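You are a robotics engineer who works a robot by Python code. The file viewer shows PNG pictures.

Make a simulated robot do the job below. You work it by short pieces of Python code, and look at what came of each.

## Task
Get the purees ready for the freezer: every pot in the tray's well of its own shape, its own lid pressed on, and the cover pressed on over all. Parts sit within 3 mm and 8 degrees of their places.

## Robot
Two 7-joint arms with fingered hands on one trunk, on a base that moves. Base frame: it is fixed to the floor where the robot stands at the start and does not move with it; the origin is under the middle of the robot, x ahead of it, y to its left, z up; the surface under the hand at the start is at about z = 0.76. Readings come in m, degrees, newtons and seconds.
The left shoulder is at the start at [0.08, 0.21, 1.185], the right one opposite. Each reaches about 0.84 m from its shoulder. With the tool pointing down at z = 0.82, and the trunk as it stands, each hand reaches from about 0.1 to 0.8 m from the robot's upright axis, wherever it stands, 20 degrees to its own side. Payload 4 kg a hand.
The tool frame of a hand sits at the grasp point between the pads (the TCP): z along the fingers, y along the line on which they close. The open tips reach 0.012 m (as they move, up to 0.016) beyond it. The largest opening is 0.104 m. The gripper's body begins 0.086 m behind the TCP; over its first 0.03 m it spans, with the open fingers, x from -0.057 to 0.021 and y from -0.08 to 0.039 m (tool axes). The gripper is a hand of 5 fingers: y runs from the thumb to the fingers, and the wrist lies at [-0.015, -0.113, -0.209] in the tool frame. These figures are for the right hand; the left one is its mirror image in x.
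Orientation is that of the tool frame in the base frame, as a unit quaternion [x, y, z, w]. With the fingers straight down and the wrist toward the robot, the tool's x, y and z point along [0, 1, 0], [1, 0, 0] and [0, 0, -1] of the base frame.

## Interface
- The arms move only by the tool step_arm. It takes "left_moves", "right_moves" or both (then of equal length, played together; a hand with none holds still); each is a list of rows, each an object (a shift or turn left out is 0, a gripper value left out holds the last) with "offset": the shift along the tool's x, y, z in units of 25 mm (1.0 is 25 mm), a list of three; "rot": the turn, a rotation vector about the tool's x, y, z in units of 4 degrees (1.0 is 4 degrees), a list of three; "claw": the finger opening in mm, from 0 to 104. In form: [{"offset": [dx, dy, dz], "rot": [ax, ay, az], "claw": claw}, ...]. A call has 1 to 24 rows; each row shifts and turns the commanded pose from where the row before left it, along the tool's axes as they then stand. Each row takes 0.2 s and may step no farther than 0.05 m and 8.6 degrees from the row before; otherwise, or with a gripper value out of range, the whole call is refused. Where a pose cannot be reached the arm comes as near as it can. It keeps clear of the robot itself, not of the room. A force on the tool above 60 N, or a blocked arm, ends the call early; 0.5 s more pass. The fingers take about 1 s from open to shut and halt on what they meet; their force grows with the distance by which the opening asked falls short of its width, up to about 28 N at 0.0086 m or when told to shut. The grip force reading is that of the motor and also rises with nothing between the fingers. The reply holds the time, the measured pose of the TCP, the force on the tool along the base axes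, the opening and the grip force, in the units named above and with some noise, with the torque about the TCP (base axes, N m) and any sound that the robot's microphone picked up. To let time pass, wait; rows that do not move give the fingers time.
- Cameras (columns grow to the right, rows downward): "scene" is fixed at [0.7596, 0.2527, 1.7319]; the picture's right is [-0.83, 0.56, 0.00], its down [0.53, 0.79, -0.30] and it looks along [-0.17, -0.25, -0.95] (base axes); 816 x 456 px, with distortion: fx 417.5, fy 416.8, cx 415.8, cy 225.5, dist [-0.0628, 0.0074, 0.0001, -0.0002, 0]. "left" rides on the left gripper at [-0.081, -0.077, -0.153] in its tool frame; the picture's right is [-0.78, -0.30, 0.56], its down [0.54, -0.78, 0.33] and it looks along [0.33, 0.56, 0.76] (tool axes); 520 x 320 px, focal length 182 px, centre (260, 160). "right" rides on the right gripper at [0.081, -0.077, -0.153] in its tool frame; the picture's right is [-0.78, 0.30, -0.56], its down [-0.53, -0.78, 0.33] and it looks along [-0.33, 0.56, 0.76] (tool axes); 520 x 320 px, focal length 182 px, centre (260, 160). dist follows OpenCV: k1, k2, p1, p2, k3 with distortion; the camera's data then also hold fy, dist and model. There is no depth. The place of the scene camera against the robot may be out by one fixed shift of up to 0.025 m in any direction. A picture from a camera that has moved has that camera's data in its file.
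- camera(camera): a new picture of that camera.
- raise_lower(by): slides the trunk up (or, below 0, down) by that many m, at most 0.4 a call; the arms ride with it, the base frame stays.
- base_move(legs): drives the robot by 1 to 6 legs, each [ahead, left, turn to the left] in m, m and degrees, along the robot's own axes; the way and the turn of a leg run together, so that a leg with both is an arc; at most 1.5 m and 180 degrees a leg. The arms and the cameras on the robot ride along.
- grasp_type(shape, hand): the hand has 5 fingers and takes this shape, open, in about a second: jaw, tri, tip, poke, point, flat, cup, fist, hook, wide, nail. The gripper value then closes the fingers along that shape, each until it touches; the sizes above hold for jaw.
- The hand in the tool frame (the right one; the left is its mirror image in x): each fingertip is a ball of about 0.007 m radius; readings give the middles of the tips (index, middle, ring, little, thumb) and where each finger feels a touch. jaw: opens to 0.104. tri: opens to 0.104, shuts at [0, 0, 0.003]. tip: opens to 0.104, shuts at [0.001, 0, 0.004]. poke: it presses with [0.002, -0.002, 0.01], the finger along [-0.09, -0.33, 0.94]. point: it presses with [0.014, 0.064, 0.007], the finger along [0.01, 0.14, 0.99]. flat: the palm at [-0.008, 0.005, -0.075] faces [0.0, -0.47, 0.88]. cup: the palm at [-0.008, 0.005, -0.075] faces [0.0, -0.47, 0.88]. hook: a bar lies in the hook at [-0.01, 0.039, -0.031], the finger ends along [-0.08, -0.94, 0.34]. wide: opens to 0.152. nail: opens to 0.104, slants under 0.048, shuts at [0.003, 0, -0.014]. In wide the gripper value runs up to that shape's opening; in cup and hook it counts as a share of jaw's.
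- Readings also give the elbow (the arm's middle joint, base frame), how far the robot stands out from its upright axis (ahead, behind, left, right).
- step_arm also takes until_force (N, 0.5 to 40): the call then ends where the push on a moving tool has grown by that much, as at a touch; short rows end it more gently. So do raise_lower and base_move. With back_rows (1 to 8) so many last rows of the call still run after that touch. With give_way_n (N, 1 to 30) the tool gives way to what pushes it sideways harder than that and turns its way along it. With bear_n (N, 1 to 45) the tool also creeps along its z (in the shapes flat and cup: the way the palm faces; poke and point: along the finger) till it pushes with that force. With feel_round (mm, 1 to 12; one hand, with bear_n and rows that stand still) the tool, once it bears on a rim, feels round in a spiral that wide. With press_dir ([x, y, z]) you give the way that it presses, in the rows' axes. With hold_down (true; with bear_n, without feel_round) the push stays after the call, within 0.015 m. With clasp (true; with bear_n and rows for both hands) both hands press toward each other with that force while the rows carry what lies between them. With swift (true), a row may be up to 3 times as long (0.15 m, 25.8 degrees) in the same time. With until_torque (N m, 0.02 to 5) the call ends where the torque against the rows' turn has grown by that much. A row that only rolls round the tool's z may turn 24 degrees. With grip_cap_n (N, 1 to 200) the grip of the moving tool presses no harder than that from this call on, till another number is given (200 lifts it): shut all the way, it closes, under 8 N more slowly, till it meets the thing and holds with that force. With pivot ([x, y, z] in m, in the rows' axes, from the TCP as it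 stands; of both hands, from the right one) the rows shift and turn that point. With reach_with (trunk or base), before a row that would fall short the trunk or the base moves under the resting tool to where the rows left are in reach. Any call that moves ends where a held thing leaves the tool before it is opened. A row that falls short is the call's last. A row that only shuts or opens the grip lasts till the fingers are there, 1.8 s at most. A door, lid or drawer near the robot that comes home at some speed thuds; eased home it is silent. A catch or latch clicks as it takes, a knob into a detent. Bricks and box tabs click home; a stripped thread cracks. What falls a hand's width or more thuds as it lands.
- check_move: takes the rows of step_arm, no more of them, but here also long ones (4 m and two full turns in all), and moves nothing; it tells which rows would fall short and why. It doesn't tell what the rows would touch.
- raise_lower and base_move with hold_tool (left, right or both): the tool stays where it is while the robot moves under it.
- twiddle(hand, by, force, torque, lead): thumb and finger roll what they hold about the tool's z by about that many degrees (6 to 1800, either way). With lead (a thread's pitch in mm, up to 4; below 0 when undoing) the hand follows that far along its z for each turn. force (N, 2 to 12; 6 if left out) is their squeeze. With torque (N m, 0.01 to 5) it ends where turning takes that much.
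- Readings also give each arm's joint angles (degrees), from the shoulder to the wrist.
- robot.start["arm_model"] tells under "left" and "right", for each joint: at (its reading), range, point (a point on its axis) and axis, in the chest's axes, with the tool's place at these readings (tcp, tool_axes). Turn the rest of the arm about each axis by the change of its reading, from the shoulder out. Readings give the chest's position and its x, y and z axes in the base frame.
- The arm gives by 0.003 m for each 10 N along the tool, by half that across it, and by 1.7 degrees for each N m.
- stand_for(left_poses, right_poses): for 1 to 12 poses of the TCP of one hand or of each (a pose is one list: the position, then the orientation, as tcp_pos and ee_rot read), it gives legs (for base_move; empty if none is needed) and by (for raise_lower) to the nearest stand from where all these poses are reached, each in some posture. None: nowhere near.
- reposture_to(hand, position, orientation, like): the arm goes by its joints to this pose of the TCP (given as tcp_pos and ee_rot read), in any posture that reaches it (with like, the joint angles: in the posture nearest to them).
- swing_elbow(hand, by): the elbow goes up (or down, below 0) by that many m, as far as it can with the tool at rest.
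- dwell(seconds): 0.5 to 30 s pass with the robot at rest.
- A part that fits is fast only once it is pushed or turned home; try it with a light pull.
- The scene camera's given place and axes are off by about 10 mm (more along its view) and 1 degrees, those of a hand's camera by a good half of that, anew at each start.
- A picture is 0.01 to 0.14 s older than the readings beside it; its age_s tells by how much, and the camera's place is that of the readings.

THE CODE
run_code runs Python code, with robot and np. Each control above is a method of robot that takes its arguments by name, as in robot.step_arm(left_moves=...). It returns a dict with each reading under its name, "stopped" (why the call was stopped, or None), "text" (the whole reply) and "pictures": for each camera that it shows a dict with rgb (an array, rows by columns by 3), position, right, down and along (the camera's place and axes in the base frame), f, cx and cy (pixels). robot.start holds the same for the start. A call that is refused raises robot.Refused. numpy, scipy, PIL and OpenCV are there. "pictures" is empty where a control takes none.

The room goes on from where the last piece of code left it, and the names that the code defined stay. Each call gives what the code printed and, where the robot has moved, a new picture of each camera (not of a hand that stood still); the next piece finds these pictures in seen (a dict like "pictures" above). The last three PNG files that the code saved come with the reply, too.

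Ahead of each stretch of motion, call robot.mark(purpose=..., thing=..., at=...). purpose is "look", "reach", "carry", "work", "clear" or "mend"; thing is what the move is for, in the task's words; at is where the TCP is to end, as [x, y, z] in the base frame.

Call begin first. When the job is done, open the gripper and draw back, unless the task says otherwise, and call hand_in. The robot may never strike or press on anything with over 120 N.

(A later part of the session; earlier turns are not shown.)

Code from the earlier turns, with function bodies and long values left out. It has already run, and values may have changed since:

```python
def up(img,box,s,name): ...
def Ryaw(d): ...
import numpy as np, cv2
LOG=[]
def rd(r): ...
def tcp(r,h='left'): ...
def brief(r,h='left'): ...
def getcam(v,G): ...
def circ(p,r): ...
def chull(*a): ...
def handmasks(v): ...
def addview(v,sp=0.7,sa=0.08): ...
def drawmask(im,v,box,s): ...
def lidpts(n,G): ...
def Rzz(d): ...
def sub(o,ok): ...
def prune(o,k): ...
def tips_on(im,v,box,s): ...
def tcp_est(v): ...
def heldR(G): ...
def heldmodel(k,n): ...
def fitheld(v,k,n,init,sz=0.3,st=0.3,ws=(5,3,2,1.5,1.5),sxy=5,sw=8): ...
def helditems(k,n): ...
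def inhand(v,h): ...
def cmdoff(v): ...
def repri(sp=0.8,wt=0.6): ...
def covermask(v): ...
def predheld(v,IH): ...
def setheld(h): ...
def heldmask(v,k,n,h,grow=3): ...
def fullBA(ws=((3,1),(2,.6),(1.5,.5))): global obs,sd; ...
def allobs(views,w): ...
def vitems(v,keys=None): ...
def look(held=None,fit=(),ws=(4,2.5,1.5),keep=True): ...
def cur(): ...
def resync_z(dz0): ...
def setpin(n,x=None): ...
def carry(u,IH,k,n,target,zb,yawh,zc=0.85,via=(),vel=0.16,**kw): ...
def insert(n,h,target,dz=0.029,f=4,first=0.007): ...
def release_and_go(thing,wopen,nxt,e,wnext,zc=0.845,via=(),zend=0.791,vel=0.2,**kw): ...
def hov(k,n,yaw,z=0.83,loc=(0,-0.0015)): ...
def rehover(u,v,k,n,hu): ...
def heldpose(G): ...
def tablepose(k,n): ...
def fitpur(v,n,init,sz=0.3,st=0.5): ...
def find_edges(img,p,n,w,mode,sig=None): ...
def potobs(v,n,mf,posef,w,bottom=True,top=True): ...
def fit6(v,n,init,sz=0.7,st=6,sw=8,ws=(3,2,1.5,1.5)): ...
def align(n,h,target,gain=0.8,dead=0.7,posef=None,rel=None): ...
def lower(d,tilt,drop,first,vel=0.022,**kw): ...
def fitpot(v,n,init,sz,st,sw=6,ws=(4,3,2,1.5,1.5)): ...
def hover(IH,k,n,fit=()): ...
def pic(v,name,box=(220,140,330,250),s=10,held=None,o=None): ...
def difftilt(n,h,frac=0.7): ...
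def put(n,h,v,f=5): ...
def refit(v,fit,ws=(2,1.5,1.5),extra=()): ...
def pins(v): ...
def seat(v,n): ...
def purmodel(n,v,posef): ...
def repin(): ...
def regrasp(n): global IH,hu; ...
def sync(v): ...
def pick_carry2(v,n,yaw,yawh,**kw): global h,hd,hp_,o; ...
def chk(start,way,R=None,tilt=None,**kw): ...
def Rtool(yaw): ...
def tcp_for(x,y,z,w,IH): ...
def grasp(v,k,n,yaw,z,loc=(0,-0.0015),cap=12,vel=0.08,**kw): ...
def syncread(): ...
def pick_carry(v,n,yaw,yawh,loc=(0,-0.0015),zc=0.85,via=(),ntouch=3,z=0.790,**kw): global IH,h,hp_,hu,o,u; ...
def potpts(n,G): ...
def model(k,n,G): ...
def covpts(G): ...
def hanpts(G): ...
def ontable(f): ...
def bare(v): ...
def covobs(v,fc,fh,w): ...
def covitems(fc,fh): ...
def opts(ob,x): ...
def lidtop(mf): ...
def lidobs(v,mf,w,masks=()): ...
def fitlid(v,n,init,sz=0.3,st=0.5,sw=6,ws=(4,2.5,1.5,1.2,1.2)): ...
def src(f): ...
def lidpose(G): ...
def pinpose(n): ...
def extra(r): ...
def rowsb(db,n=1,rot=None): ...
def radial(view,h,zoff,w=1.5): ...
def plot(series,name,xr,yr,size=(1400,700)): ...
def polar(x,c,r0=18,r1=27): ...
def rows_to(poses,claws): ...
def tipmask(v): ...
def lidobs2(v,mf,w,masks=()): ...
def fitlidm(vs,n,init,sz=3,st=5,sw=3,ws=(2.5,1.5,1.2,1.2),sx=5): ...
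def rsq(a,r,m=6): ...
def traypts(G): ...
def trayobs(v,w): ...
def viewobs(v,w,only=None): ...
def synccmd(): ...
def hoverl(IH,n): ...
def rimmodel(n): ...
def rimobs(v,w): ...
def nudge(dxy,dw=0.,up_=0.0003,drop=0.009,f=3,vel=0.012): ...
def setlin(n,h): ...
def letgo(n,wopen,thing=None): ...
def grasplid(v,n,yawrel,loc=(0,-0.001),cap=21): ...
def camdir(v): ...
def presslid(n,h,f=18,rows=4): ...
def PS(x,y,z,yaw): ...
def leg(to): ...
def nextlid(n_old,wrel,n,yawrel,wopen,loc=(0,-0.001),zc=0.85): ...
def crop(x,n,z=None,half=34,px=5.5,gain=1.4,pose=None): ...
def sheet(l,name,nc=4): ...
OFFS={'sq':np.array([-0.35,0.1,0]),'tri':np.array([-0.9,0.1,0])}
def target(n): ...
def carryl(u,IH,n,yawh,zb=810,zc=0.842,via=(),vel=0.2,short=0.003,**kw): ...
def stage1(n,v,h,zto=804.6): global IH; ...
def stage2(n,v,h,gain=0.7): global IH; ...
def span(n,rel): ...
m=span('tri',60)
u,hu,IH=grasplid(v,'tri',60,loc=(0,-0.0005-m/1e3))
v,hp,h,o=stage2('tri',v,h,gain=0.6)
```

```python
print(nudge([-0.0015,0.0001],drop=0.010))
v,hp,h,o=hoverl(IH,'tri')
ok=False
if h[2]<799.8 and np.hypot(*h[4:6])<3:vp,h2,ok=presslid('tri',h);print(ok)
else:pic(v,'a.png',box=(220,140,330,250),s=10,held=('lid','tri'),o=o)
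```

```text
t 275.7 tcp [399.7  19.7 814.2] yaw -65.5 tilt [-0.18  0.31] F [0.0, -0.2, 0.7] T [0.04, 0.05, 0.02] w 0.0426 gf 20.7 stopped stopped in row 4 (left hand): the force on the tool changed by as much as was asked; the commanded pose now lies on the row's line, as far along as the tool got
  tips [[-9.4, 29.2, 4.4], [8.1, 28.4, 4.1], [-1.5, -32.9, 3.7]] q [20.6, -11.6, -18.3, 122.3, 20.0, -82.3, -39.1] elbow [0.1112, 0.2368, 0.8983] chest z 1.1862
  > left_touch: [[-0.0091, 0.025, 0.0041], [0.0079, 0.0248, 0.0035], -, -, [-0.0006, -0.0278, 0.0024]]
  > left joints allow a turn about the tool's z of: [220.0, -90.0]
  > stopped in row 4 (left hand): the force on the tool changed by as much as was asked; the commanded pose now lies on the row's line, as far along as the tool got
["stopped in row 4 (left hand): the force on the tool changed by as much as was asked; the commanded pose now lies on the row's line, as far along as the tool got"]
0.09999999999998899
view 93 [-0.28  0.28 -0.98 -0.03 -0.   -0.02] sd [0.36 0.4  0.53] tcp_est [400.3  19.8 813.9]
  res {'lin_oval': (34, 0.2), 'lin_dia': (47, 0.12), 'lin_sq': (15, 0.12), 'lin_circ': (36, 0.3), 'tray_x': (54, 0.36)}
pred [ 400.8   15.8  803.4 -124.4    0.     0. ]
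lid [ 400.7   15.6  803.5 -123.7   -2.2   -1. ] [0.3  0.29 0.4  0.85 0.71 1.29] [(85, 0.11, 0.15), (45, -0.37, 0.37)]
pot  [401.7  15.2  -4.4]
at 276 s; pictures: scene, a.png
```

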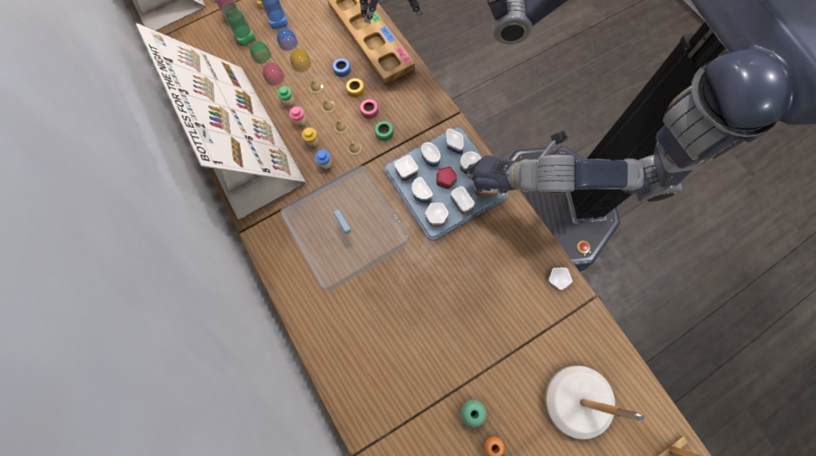

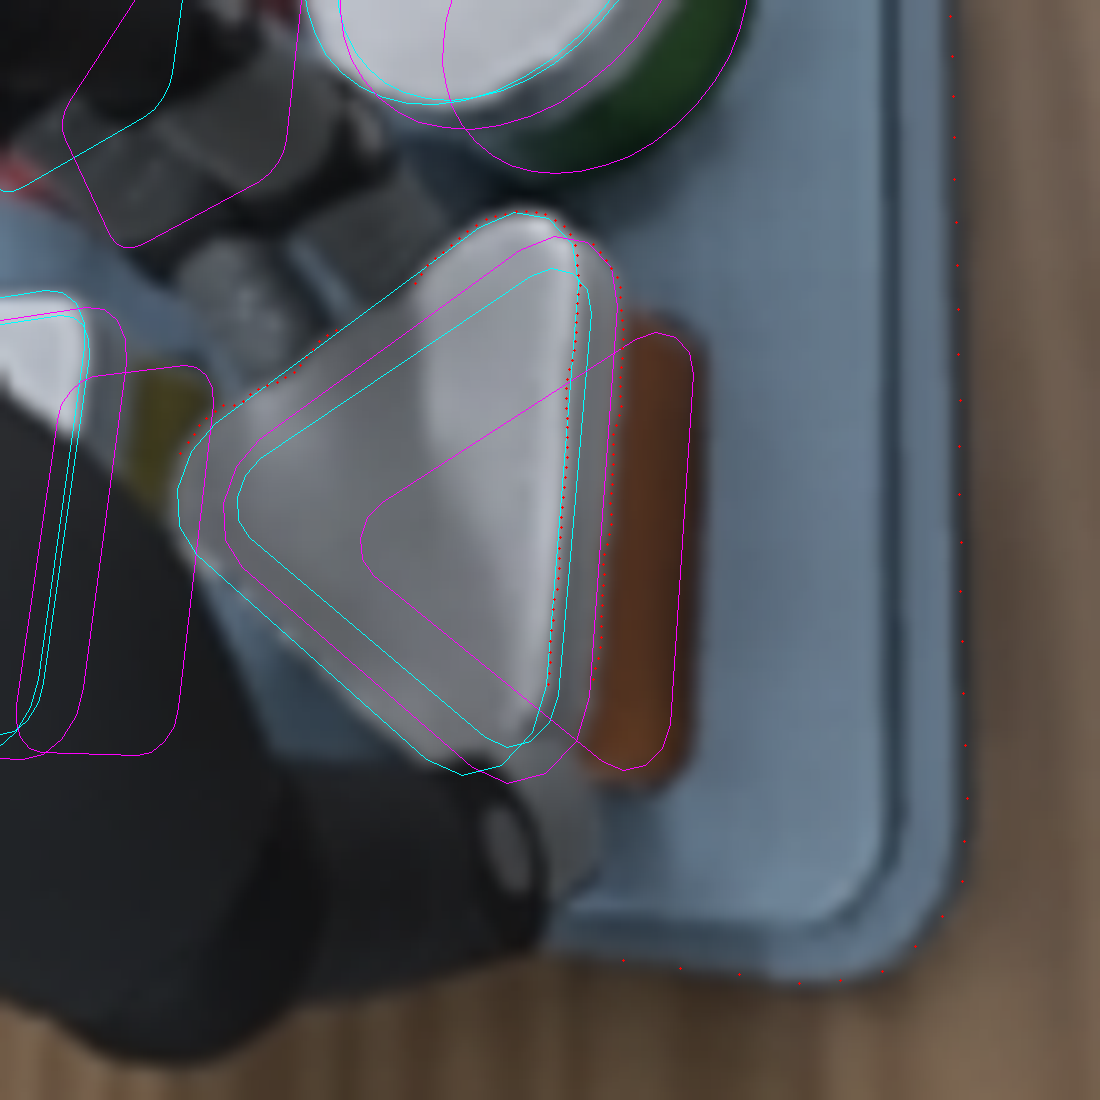

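```python
base=np.array([l['left_torque'] for l in LOG[-40:] if np.linalg.norm(l['left_force'])<1.0]);print('free torque',base.mean(0).round(3),base.std(0).round(3),len(base))
r=rd(robot.step_arm(left_moves=[{}]*3,bear_n=4));brief(r);print(extra(r))
r2=rd(robot.dwell(seconds=0.5));brief(r2)
T=(np.array(r['left_torque'])+r2['left_torque'])/2;F=np.array(r2['left_mean force']);print(T,F)
rz=-0.0105;rx=(rz*F[0]-T[1])/F[2];ry=(T[0]+rz*F[1])/F[2];print('contact',np.round((tcp(r2)[0][:2]+[rx,ry])*1e3,1),'rel pot',np.round((tcp(r2)[0][:2]+[rx,ry])*1e3-target('tri')[:2],1))
v,hp,h,o=hoverl(IH,'tri');h,o=fitlidm([v],'tri',h,sz=1,st=4);pic(v,'a.png',box=(220,140,330,250),s=10,held=('lid','tri'),o=o);up(v['rgb'],(220,140,330,250),10,'b.png')
```

```text
free torque [0.008 0.003 0.004] [0.023 0.024 0.02 ] 18
t 276.7 tcp [400.2  19.4 808.3] yaw -65.5 tilt [-0.3   0.29] F [-0.6, 0.1, 0.1] T [0.01, -0.02, 0.04] w 0.0425 gf 20.8 stopped None
  tips [[-9.4, 29.2, 4.4], [8.1, 28.4, 4.1], [-1.5, -32.9, 3.7]] q [20.6, -12.2, -18.0, 121.7, 20.2, -81.2, -39.9] elbow [0.1108, 0.2387, 0.8962] chest z 1.1863
  > left_mean force: [-0.7, 0.2, -0.03]
  > left_touch: [[-0.009, 0.0252, 0.0036], [0.0079, 0.0249, 0.0037], -, -, [-0.0008, -0.0285, 0.0022]]
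  > left joints allow a turn about the tool's z of: [220.0, -90.0]
[]
t 277.2 tcp [400.1  19.2 808.3] yaw -65.5 tilt [-0.3   0.29] F [0.4, 0.1, -0.1] T [-0.03, 0.0, -0.02] w 0.0425 gf 21.5 stopped None
  tips [[-9.4, 29.2, 4.4], [8.1, 28.4, 4.1], [-1.5, -32.9, 3.7]] q [20.6, -12.2, -18.1, 121.7, 20.2, -81.2, -39.9] elbow [0.1108, 0.2387, 0.8962] chest z 1.1863
  > left_mean force: [0.0, 0.46, -0.28]
  > left_touch: [[-0.0091, 0.0251, 0.0037], [0.0082, 0.0245, 0.003], -, -, [-0.0008, -0.0279, 0.0038]]
[-0.01 -0.01  0.01] [ 0.    0.46 -0.28]
contact [364.4  72.2] rel pot [-36.7  56.7]
view 94 [ 0.35 -0.35 -0.87  0.01 -0.02 -0.03] sd [0.36 0.39 0.52] tcp_est [400.6  19.5 809.2]
  res {'lin_oval': (34, 0.13), 'lin_dia': (46, 0.1), 'lin_sq': (15, 0.12), 'lin_circ': (35, 0.24), 'tray_x': (54, 0.53)}
pred [ 401.1   15.6  798.8 -124.4    0.     0. ]
lid [ 400.9   15.5  798.8 -123.2   -2.1   -1.1] [0.3  0.29 0.4  0.87 0.75 1.31] [(80, 0.07, 0.2), (45, -0.3, 0.3)]
pot  [401.7  15.2  -4.4]
lid [ 400.3   15.6  799.  -124.    -3.3   -2.9] [0.59 0.51 0.98 1.32 0.87 2.17] [(79, 0.04, 0.16), (45, -0.14, 0.22)]
at 277 s; pictures: scene, left, a.png, b.png
```

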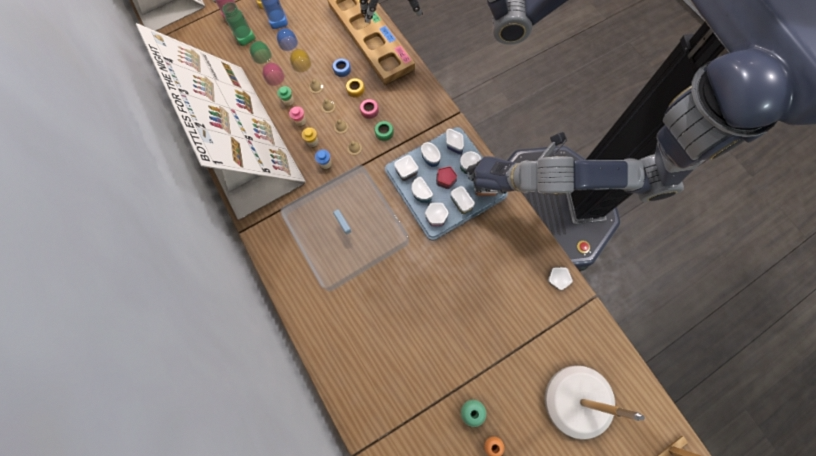

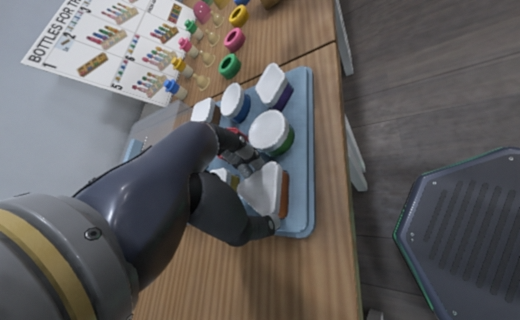

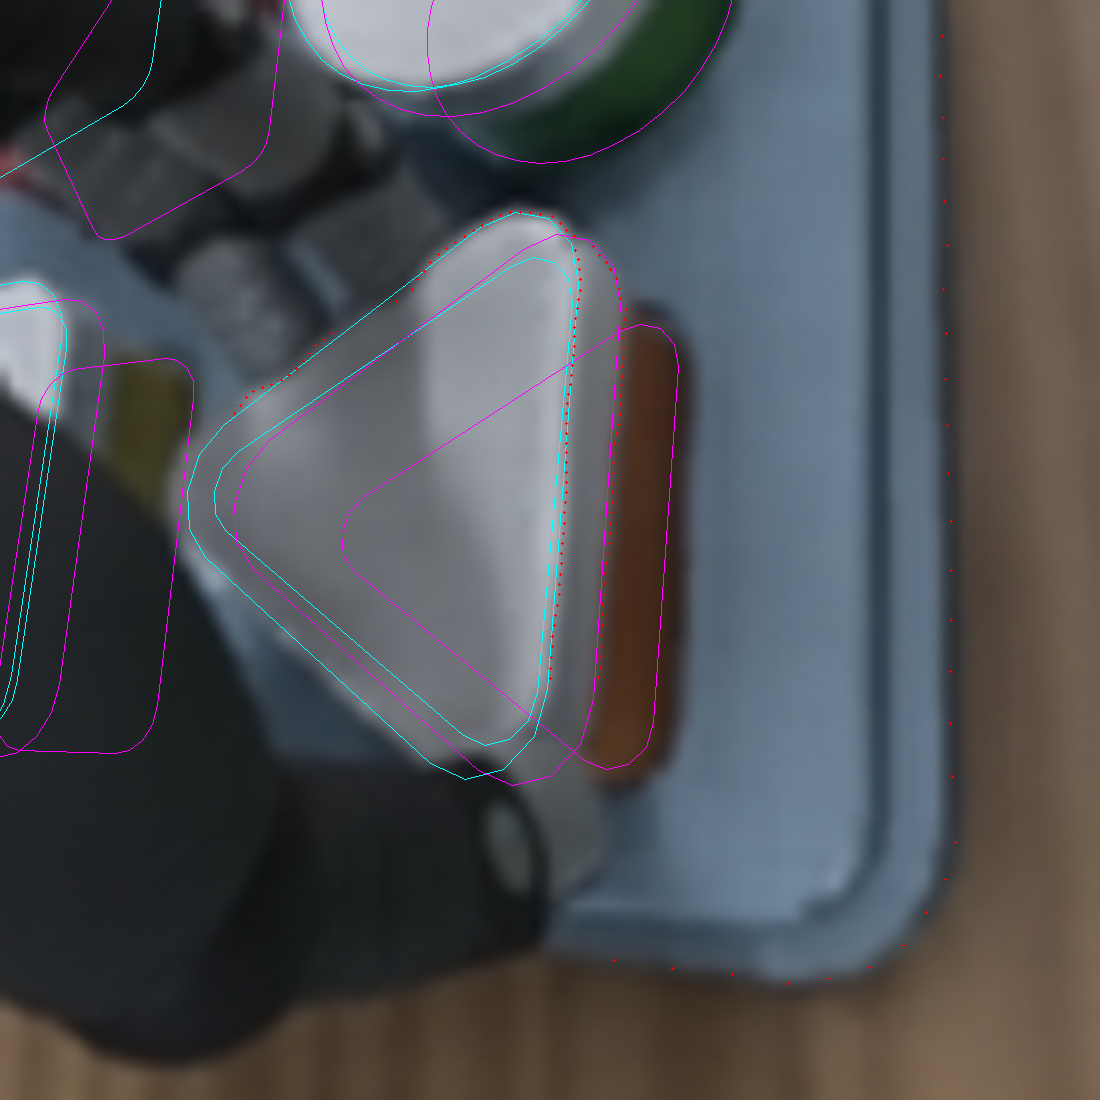

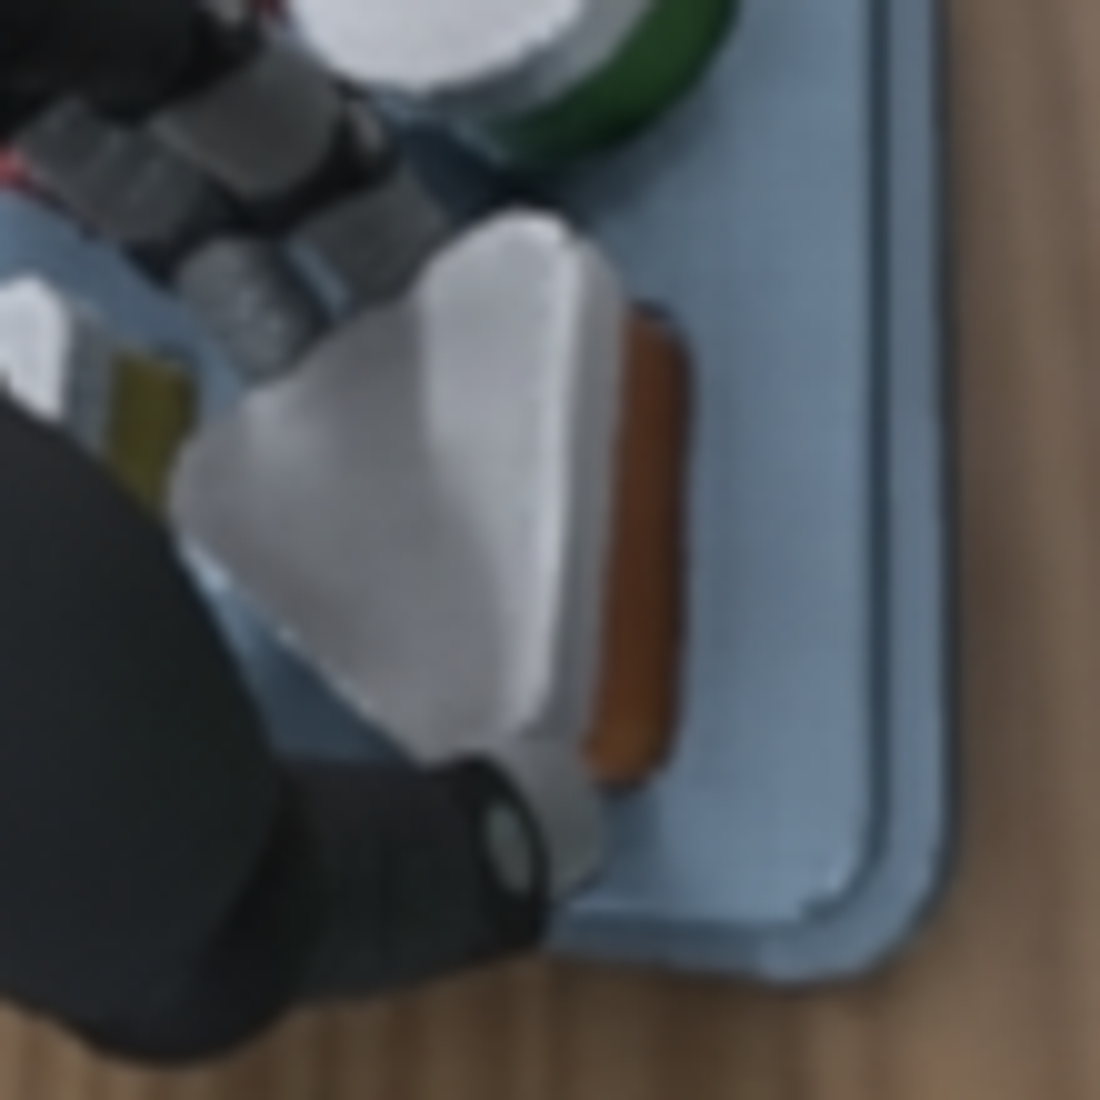

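```python
vp,h2,ok=presslid('tri',[400.9,15.5,798,-123.7],rows=5);print(ok)
```

```text
t 278.4 tcp [401.2  19.  805.7] yaw -65.5 tilt [-0.68  0.44] F [-2.3, 0.7, 16.5] T [0.08, 0.07, 0.02] w 0.0432 gf 21.2 stopped None
  tips [[-9.4, 29.2, 4.4], [8.6, 28.9, 3.7], [-0.7, -34.4, 3.0]] q [20.6, -12.5, -17.9, 120.9, 20.4, -79.9, -40.4] elbow [0.1078, 0.2365, 0.8982] chest z 1.1858
  > left_mean force: [-2.04, 1.02, 12.54]
  > left_touch: [[-0.0093, 0.0243, 0.0032], [0.0078, 0.0243, 0.004], -, -, [-0.001, -0.0305, 0.0025]]
  > left joints allow a turn about the tool's z of: [220.0, -90.0]
  > heard: snap
['heard: snap']
view 95 [ 0.62  0.72  0.41 -0.03  0.04 -0.02] sd [0.35 0.39 0.53] tcp_est [401.   18.9 806.1]
  res {'lin_oval': (34, 0.19), 'lin_dia': (46, 0.12), 'lin_sq': (15, 0.19), 'lin_circ': (36, 0.28), 'tray_x': (55, 0.49)}
pred [ 401.6   14.9  795.7 -124.4    0.     0. ]
lid [ 401.    15.3  797.5 -124.6   -2.4   -2.2] [0.61 0.5  0.98 1.21 0.8  1.99] [(82, 0.03, 0.16), (36, -0.29, 0.32)]
True
at 278 s; pictures: scene, left, a.png
```

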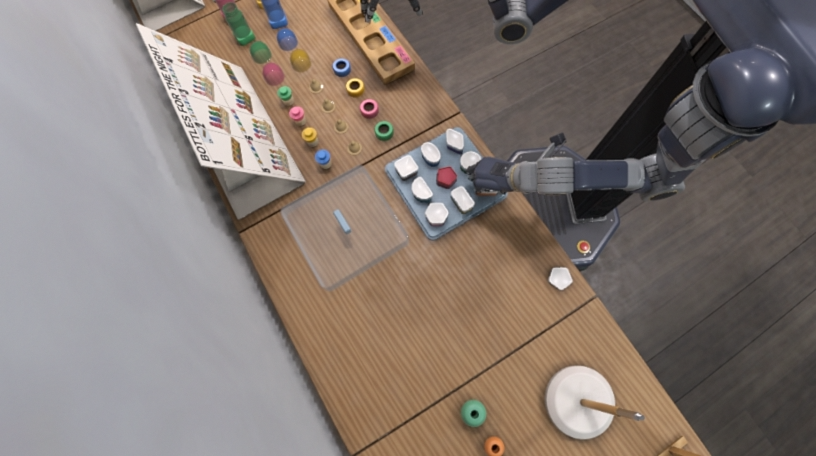

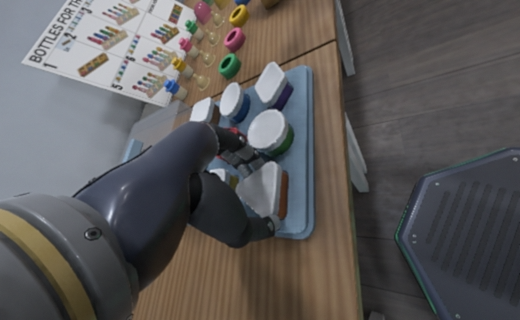

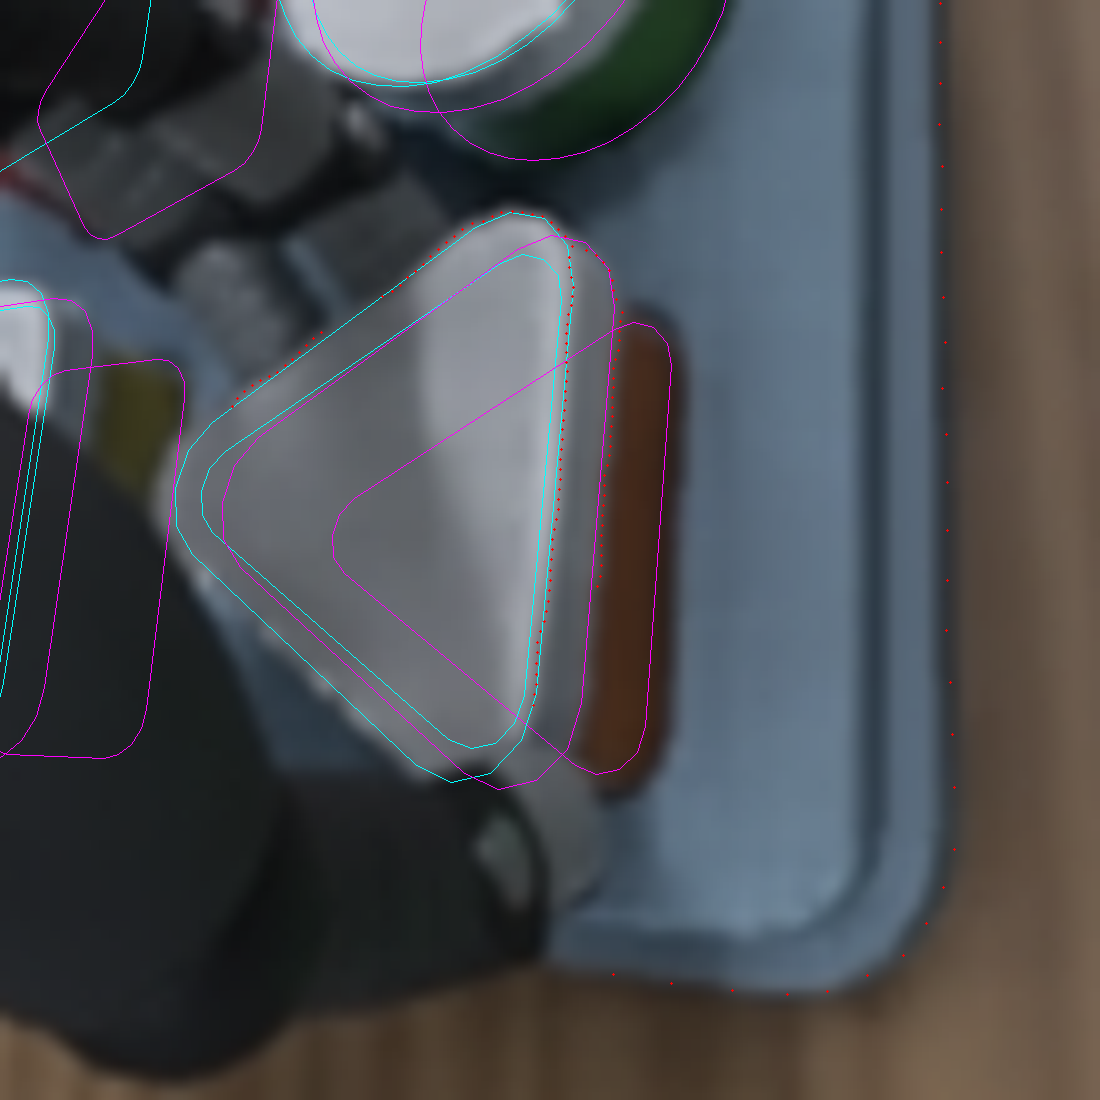

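```python
setlin('tri',[401.2,15.4,0,-4.0])
m=span('pent',-36)
c=robot.check_move(left_moves=rows_to([(np.array([0.39,0.15,0.85]),Ryaw(-60)),(np.array([0.386,0.296,0.82]),Ryaw(-53.4)),(np.array([0.386,0.296,0.77]),Ryaw(-53.4))],[None]*3)[0]);print(c['text'][:300]);assert 'every row' in c['text']
v=nextlid('tri',58,'pent',-36,64,loc=(0,-0.001-m/1e3))
u,hu,IH=grasplid(v,'pent',-36,loc=(0,-0.001-m/1e3))
```

```text
pent fingers [31.5 31.5] thumb -35.2 gap 52.6 middle -1.8
every row is in reach
left fingertips at the last pose, as now bent (base frame): [[0.398, 0.269, 0.749], [0.411, 0.28, 0.749], [0.406, 0.316, 0.818], [0.414, 0.325, 0.824], [0.367, 0.324, 0.75]]
cmd [400.2  20.6 798. ] was [400.4  18.8 814. ]
t 279.3 tcp [401.   20.  805.4] yaw -65.6 tilt [-0.3   0.29] F [-0.6, -0.3, 1.0] T [-0.03, -0.02, 0.04] w 0.0565 gf 0.0 stopped None
  tips [[-9.3, 34.6, 4.2], [8.2, 33.8, 3.9], [-1.0, -39.3, 2.8]] q [20.4, -12.4, -17.9, 121.1, 20.1, -80.4, -40.1] elbow [0.1097, 0.2383, 0.8992] chest z 1.1866
  > left joints allow a turn about the tool's z of: [220.0, -90.0]
[]
to [  0.38444208   0.29573821   0.793      -52.96430067]
t 281.7 tcp [385.8 295.  792.5] yaw -53.4 tilt [-0.47 -0.04] F [-0.1, 0.8, 0.0] T [-0.01, -0.02, -0.01] w 0.0625 gf 0.2 stopped None
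  tips [[-8.6, 39.2, 4.3], [7.7, 39.0, 4.4], [0.3, -39.7, 3.2]] q [47.6, -8.6, 28.7, 114.8, 44.0, -109.9, -87.5] elbow [0.1366, 0.1921, 0.8895] chest z 1.1867
  > left joints allow a turn about the tool's z of: [10.0, -40.0]
  reading-cmd [ 1.4 -0.7 -0.5] rows 10
view 96 [ 0.08 -1.24 -1.53  0.01  0.    0.  ] sd [0.5  0.57 0.69] tcp_est [386.5 295.  791.9]
  res {'lid_pent': (31, 0.09), 'lin_rect': (23, 0.15), 'lin_hex': (5, 0.4), 'tray_x': (39, 0.34)}
  fit {'lid_pent_x': (385.5, -0.5, 0.7), 'lid_pent_y': (294.9, -0.2, 0.6), 'lid_pent_w': (-16.9, 0.1, 2.0)}
lid [385.1 294.6 761.3 -16.6   0.   -0. ] [0.29 0.22 0.46 0.92 0.29 0.27] n 94 res 0.19 mean -0.06
corr [-1.9  0.3  0.   0.9]
t 283.7 tcp [385.4 296.  771.9] yaw -52.6 tilt [-0.47 -0.04] F [0.4, -0.8, 0.3] T [-0.03, -0.01, 0.02] w 0.0629 gf 0.1 stopped stopped in row 7 (left hand): the force on the tool changed by as much as was asked; the commanded pose now lies on the row's line, as far along as the tool got
  tips [[-8.6, 39.2, 4.3], [8.8, 39.1, 4.0], [0.3, -39.7, 3.2]] q [47.3, -10.6, 28.3, 112.3, 43.7, -105.5, -89.2] elbow [0.1252, 0.191, 0.8965] chest z 1.1858
  > left joints allow a turn about the tool's z of: [10.0, -30.0]
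  > stopped in row 7 (left hand): the force on the tool changed by as much as was asked; the commanded pose now lies on the row's line, as far along as the tool got
contact z 0.7719 tip z 0.0043
t 285.0 tcp [385.  296.2 771.9] yaw -52.6 tilt [-0.25  0.03] F [0.0, -0.5, 0.2] T [0.0, -0.01, 0.02] w 0.0468 gf 21.2 stopped None
  tips [[-8.8, 29.8, 3.8], [8.4, 31.3, 3.1], [0.0, -32.0, 2.3]] q [47.3, -10.6, 28.3, 112.2, 43.7, -105.5, -89.2] elbow [0.1252, 0.191, 0.8965] chest z 1.1858
  > left_mean force: [-0.22, 0.15, 0.6]
  > left_touch: [[-0.009, 0.0259, 0.0043], [0.0095, 0.0255, 0.003], -, -, [0.0008, -0.0267, 0.003]]
  > left joints allow a turn about the tool's z of: [10.0, -30.0]
view 97 [ 0.73 -0.52 -0.47  0.02  0.02  0.01] sd [0.54 0.59 0.72] tcp_est [385.1 295.5 772.1]
  res {'lin_rect': (13, 0.26), 'tray_x': (35, 0.18)}
lid [385.8 294.2 761.2 -18.9   0.2  -0.1] [0.3  0.2  0.39 1.02 0.47 0.4 ] n 84 res 0.19 mean -0.03
inhand [-0.3  1.5 10.9] 33.8
at 285 s; pictures: scene, left, b.png, a.png
```

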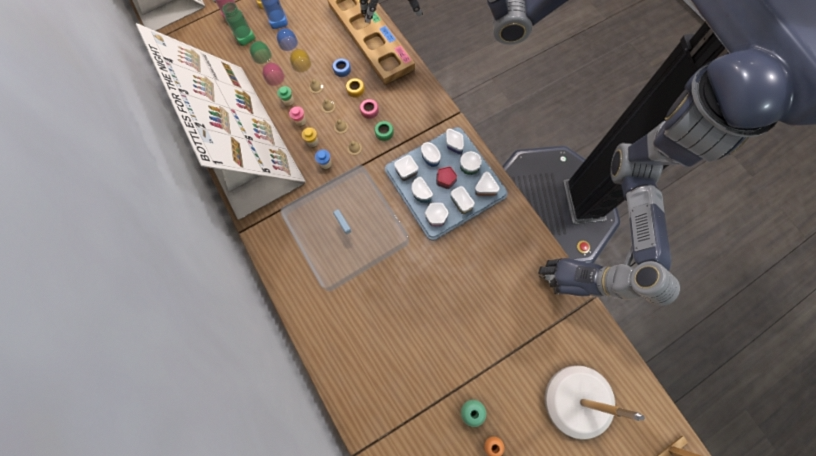

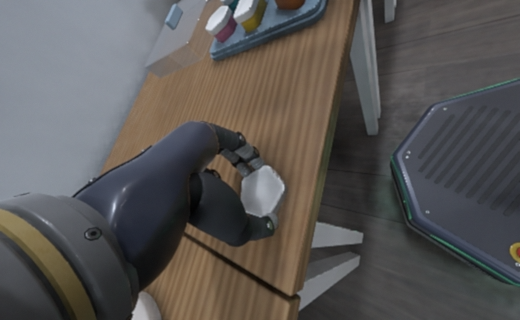

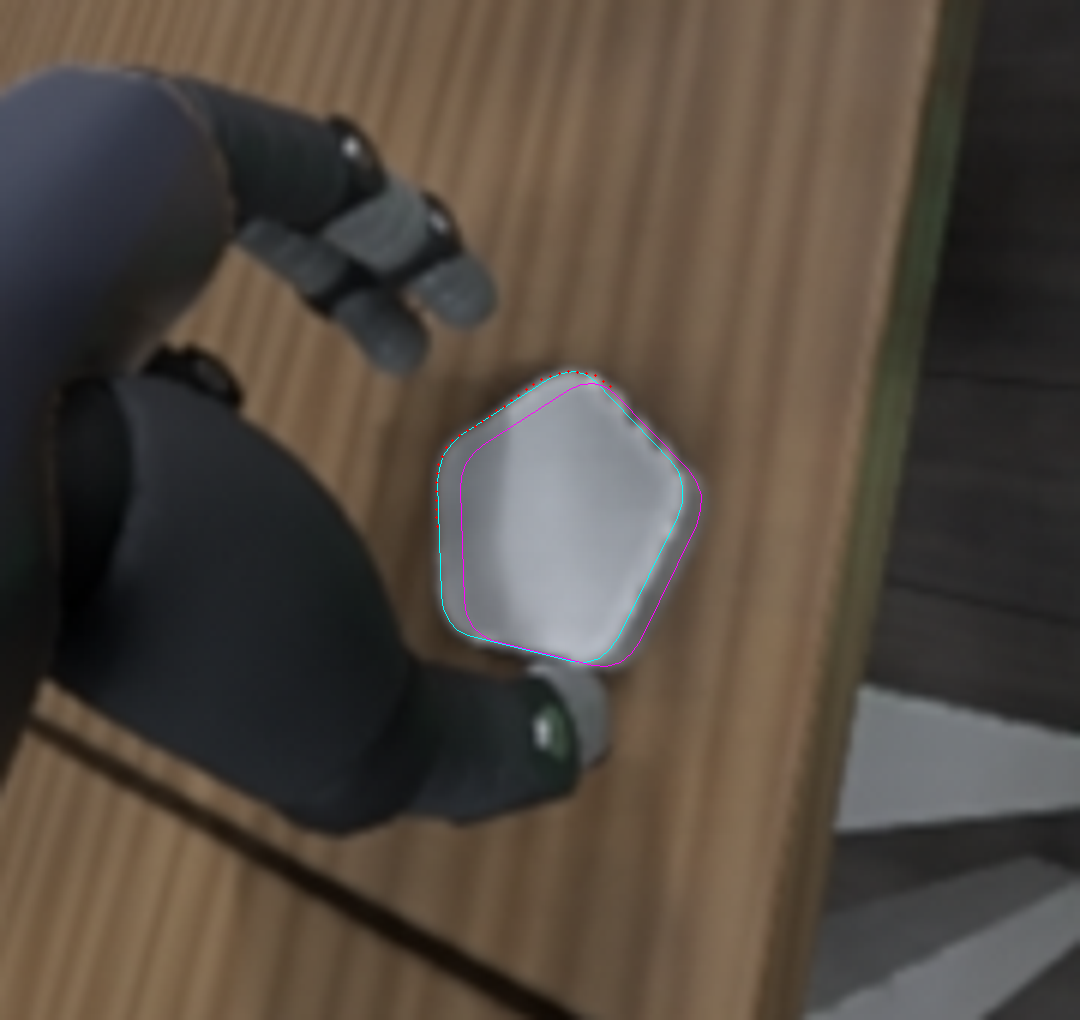

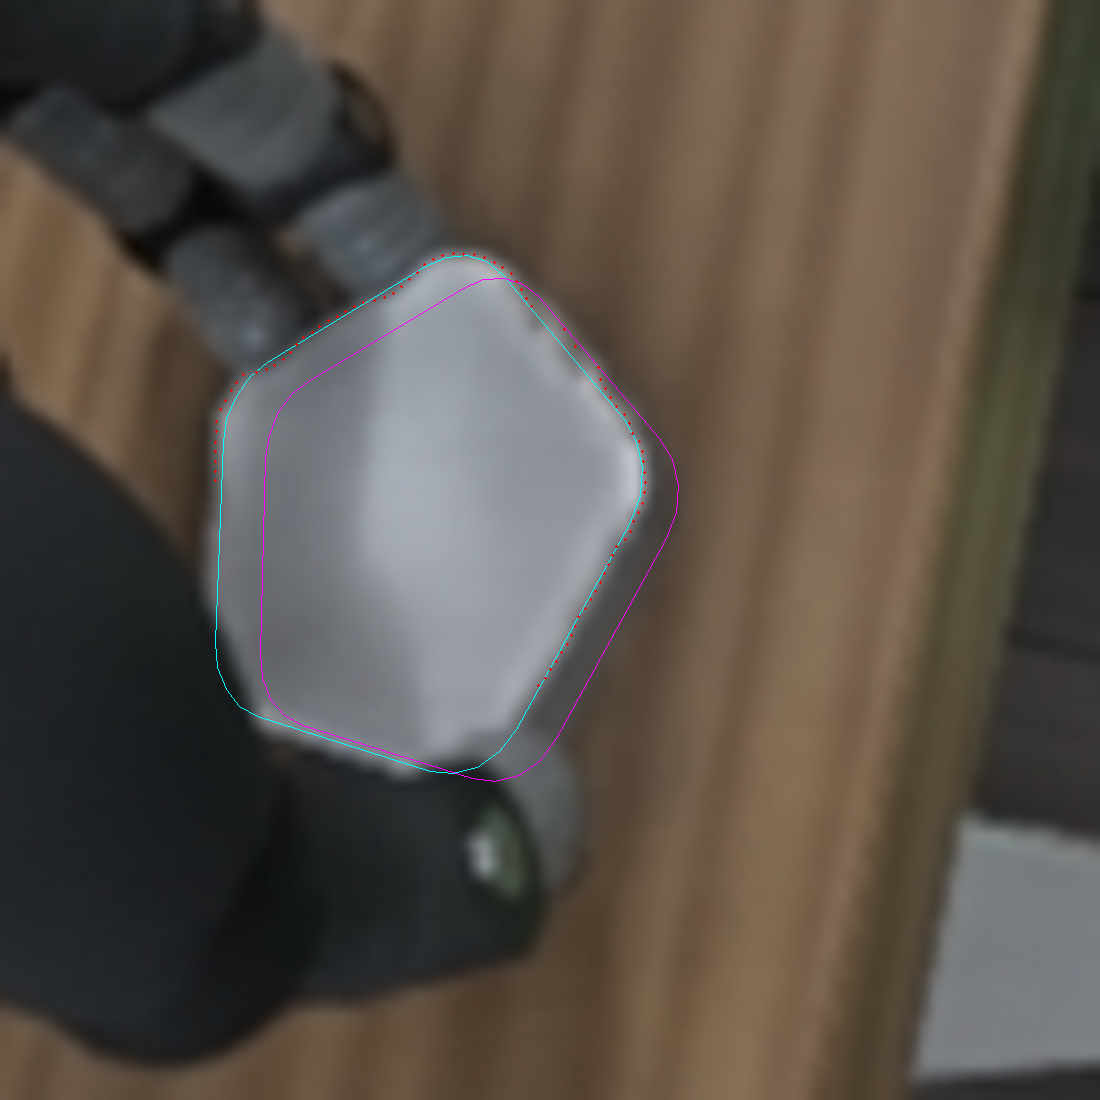

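```python
v,hp,h,o=carryl(u,IH,'pent',-36,zc=0.842,vel=0.2,short=0.003)
pic(v,'b.png',box=(190,100,390,280),s=6,held=('lid','pent'),o=o)
assert np.linalg.norm(h[:2]-pinpose('pent')[:2])<6 and abs(h[4])<4 and abs(h[5])<4
v,hp,h,o=stage1('pent',v,h);print(target('pent'))
pic(v,'a.png',box=(220,140,330,250),s=10,held=('lid','pent'),o=o)
```

```text
to [  0.4686  -0.0578   0.8209 -35.4274]
t 288.1 tcp [469.4 -53.5 819.9] yaw -35.3 tilt [-0.06  0.36] F [-0.3, 0.9, -0.3] T [-0.02, 0.02, 0.01] w 0.0443 gf 21.1 stopped None
  tips [[-7.6, 30.2, 4.3], [9.2, 29.6, 3.1], [0.0, -32.0, 2.3]] q [9.3, 7.0, -29.7, 108.6, -5.0, -78.3, 12.9] elbow [0.21, 0.2266, 0.8859] chest z 1.1865
  > left_touch: [[-0.0085, 0.0256, 0.0031], [0.0091, 0.0262, 0.0037], -, -, [0.0015, -0.0273, 0.0028]]
  > left joints allow a turn about the tool's z of: [220.0, -70.0]
  reading-cmd [ 1.5  1.4 -1. ] rows 13
view 98 [ 0.72 -0.83 -0.27  0.02  0.01 -0.08] sd [0.24 0.24 0.16] tcp_est [470.4 -55.1 819.3]
  res {'lin_tri': (34, 0.5), 'lin_rect': (33, 0.18), 'lin_oval': (55, 0.14), 'lin_dia': (99, 0.22), 'lin_hex': (7, 0.3), 'lin_sq': (36, 0.16), 'lin_circ': (105, 0.31), 'tray_x': (86, 0.56)}
pred [471.5 -56.2 808.4  -1.7   0.    0. ]
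lid [471.4 -55.4 808.5  -1.2   1.   -0.1] [0.32 0.16 0.39 0.95 1.07 0.56] [(77, 0.05, 0.26), (45, -0.15, 0.18)]
pot  [469.7 -58.8  -1.7]
corr [-1.93 -3.56  0.   -0.42] tilt [0. 0. 0.]
t 289.0 tcp [467.5 -59.  816.1] yaw -35.5 tilt [-0.1  0.2] F [-1.6, 0.2, 0.2] T [-0.01, -0.01, -0.04] w 0.0442 gf 21.0 stopped None
  tips [[-7.6, 30.2, 4.3], [9.2, 29.6, 3.1], [0.0, -32.0, 2.3]] q [8.7, 6.7, -30.0, 108.1, -5.6, -77.7, 13.8] elbow [0.2119, 0.2267, 0.8859] chest z 1.1865
  > left_touch: [[-0.0081, 0.0253, 0.0037], [0.0091, 0.0263, 0.0029], -, -, [0.0009, -0.0269, 0.0032]]
  > left joints allow a turn about the tool's z of: [210.0, -70.0]
view 99 [ 0.74 -0.07  0.57  0.    0.   -0.08] sd [0.24 0.24 0.17] tcp_est [467.4 -58.8 815.8]
  res {'lin_tri': (33, 0.39), 'lin_rect': (36, 0.21), 'lin_oval': (54, 0.11), 'lin_dia': (100, 0.21), 'lin_hex': (9, 0.51), 'lin_sq': (18, 0.11), 'lin_circ': (101, 0.23), 'tray_x': (85, 0.45)}
pred [468.5 -59.  805.   -1.3   0.    0. ]
lid [468.5 -59.  805.1  -1.    1.3   0.2] [0.34 0.16 0.39 0.92 1.02 0.59] [(78, 0.03, 0.28), (40, -0.4, 0.55)]
pot  [469.7 -58.8  -1.7]
[469.65470682 -58.84258427  -1.66251033]
at 289 s; pictures: scene, left, b.png, a.png
```

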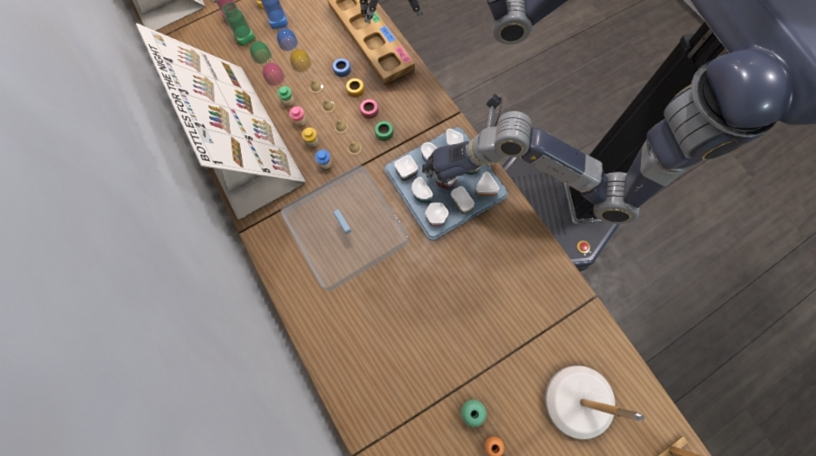

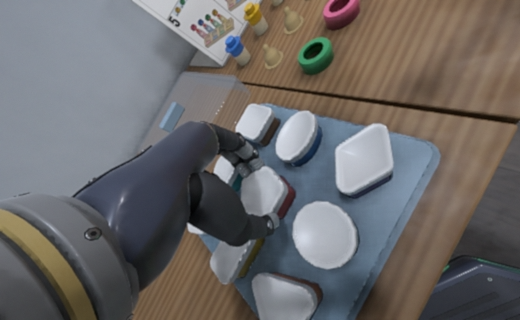

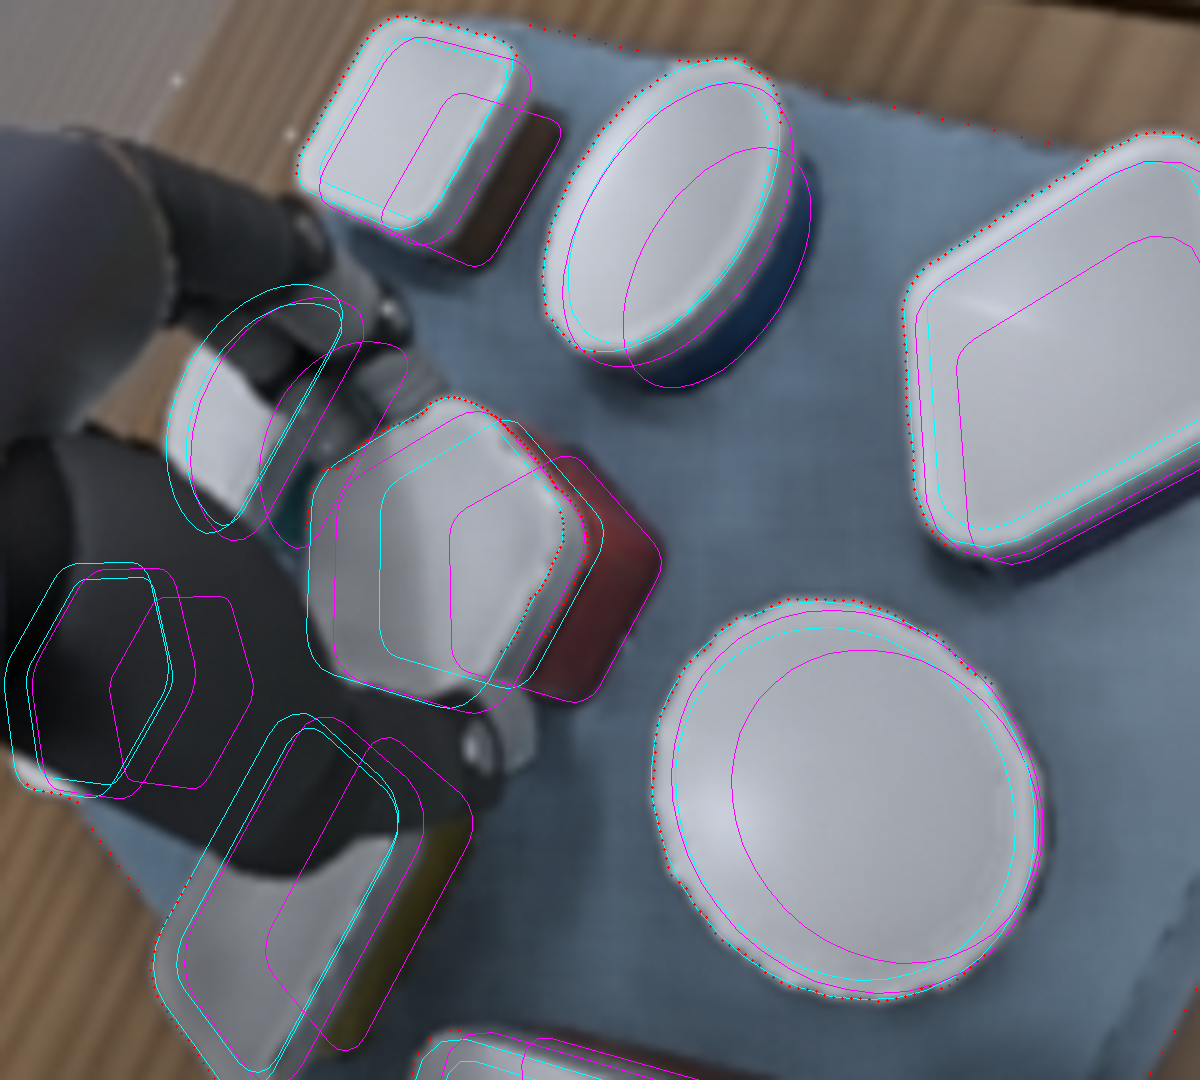

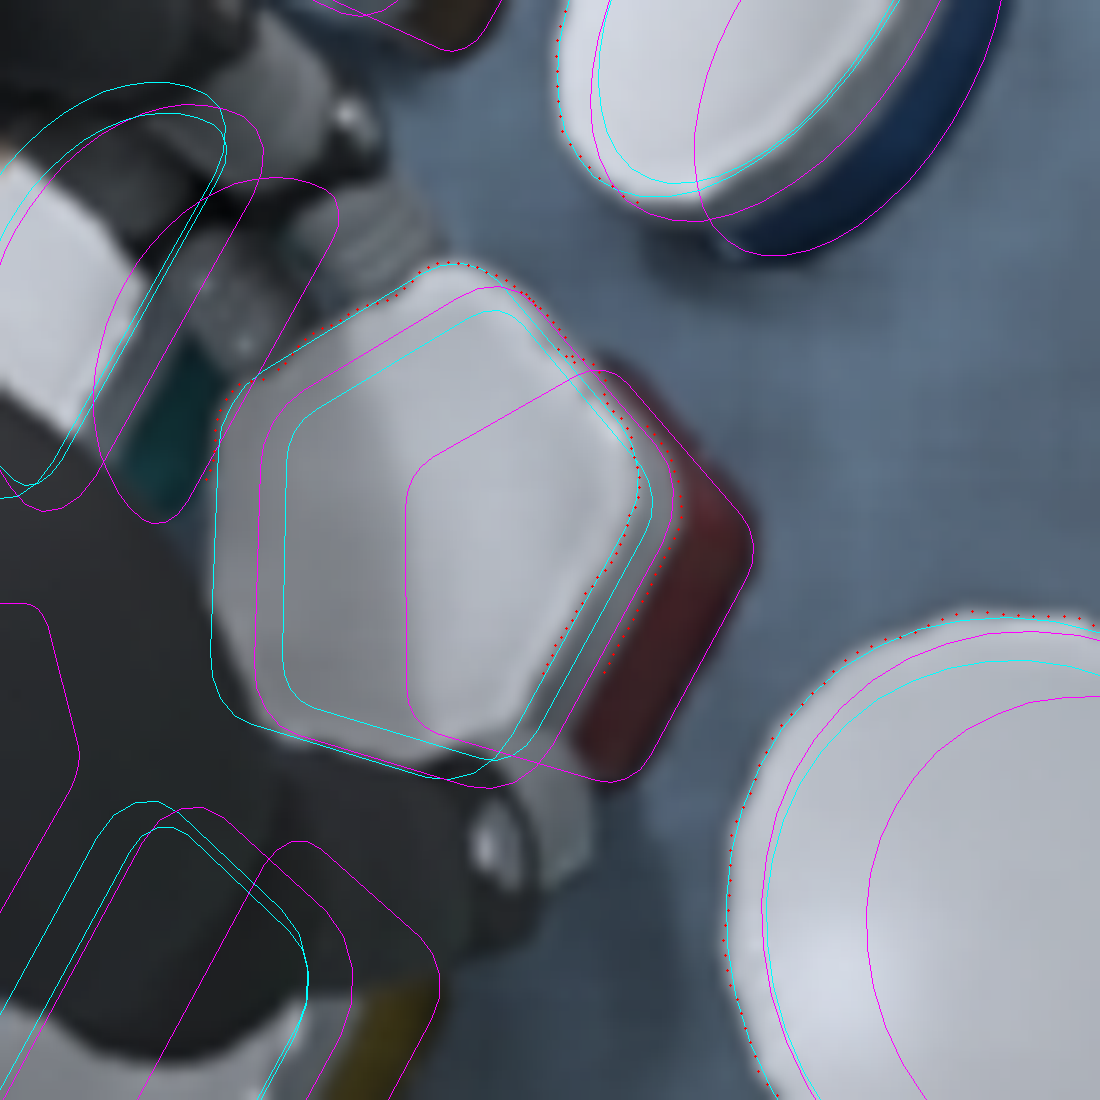

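```python
v,hp,h,o=stage2('pent',v,h,gain=0.6)
ok=False
if h[2]<799.6 and np.hypot(*h[4:6])<3:vp,h2,ok=presslid('pent',h);print(ok)
else:pic(v,'a.png',box=(220,140,330,250),s=10,held=('lid','pent'),o=o)
```

```text
corr [ 1.03  0.    0.   -0.65] tilt [ 0.  0. -0.]
t 290.7 tcp [468.4 -58.7 809.3] yaw -35.9 tilt [-0.    0.26] F [-0.5, 0.0, 0.7] T [0.0, -0.02, -0.01] w 0.0442 gf 21.0 stopped stopped in row 6 (left hand): the force on the tool changed by as much as was asked; the commanded pose now lies on the row's line, as far along as the tool got
  tips [[-7.6, 30.2, 4.3], [8.4, 31.0, 3.3], [0.0, -32.0, 2.3]] q [8.9, 6.2, -29.8, 107.1, -5.4, -76.3, 13.1] elbow [0.2062, 0.2281, 0.8859] chest z 1.1865
  > left_touch: [[-0.0086, 0.0253, 0.0036], [0.0091, 0.0261, 0.0026], -, -, [0.0002, -0.0274, 0.0029]]
  > left joints allow a turn about the tool's z of: [210.0, -70.0]
  > stopped in row 6 (left hand): the force on the tool changed by as much as was asked; the commanded pose now lies on the row's line, as far along as the tool got
lid bottom 798.3215570939919
view 100 [-0.01  0.01  0.48  0.03  0.01 -0.05] sd [0.23 0.23 0.16] tcp_est [468.3 -59.4 808.8]
  res {'lin_tri': (31, 0.42), 'lin_rect': (40, 0.24), 'lin_oval': (56, 0.13), 'lin_dia': (103, 0.16), 'lin_hex': (6, 0.36), 'lin_sq': (16, 0.16), 'lin_circ': (105, 0.27), 'tray_x': (85, 0.67)}
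pred [469.4 -59.6 798.1  -1.5   0.    0. ]
lid [469.4 -59.4 798.2  -1.5   1.3  -0. ] [0.33 0.16 0.39 0.94 0.98 0.55] [(83, -0.01, 0.18), (28, -0.21, 0.49)]
pot  [469.7 -58.8  -1.7]
t 291.9 tcp [468.4 -59.  806.6] yaw -35.8 tilt [-0.51  0.25] F [-0.4, 1.7, 18.0] T [0.16, 0.21, -0.02] w 0.0448 gf 20.7 stopped None
  tips [[-8.2, 29.2, 4.5], [9.5, 30.0, 3.2], [0.0, -32.0, 2.3]] q [8.9, 6.0, -29.7, 106.4, -5.4, -75.0, 12.9] elbow [0.2092, 0.226, 0.8849] chest z 1.1865
  > left_mean force: [-0.89, 1.01, 13.26]
  > left_touch: [[-0.0084, 0.0261, 0.0044], [0.009, 0.0262, 0.0028], -, -, [-0.0005, -0.0278, 0.0036]]
  > left joints allow a turn about the tool's z of: [210.0, -80.0]
  > heard: snap
['heard: snap']
view 101 [ 0.   -0.46 -0.32  0.03  0.01 -0.07] sd [0.23 0.22 0.15] tcp_est [468.9 -59.9 806.5]
  res {'lin_tri': (30, 0.37), 'lin_rect': (41, 0.21), 'lin_oval': (56, 0.14), 'lin_dia': (104, 0.15), 'lin_sq': (17, 0.2), 'lin_circ': (106, 0.29), 'tray_x': (87, 0.7)}
pred [470.  -60.1 795.8  -1.5   0.    0. ]
lid [469.7 -59.6 797.7  -1.6   1.3  -0.6] [0.69 0.16 0.93 0.84 1.1  0.7 ] [(85, 0.01, 0.12), (26, -0.33, 0.36)]
True
at 292 s; pictures: scene, left, a.png
```

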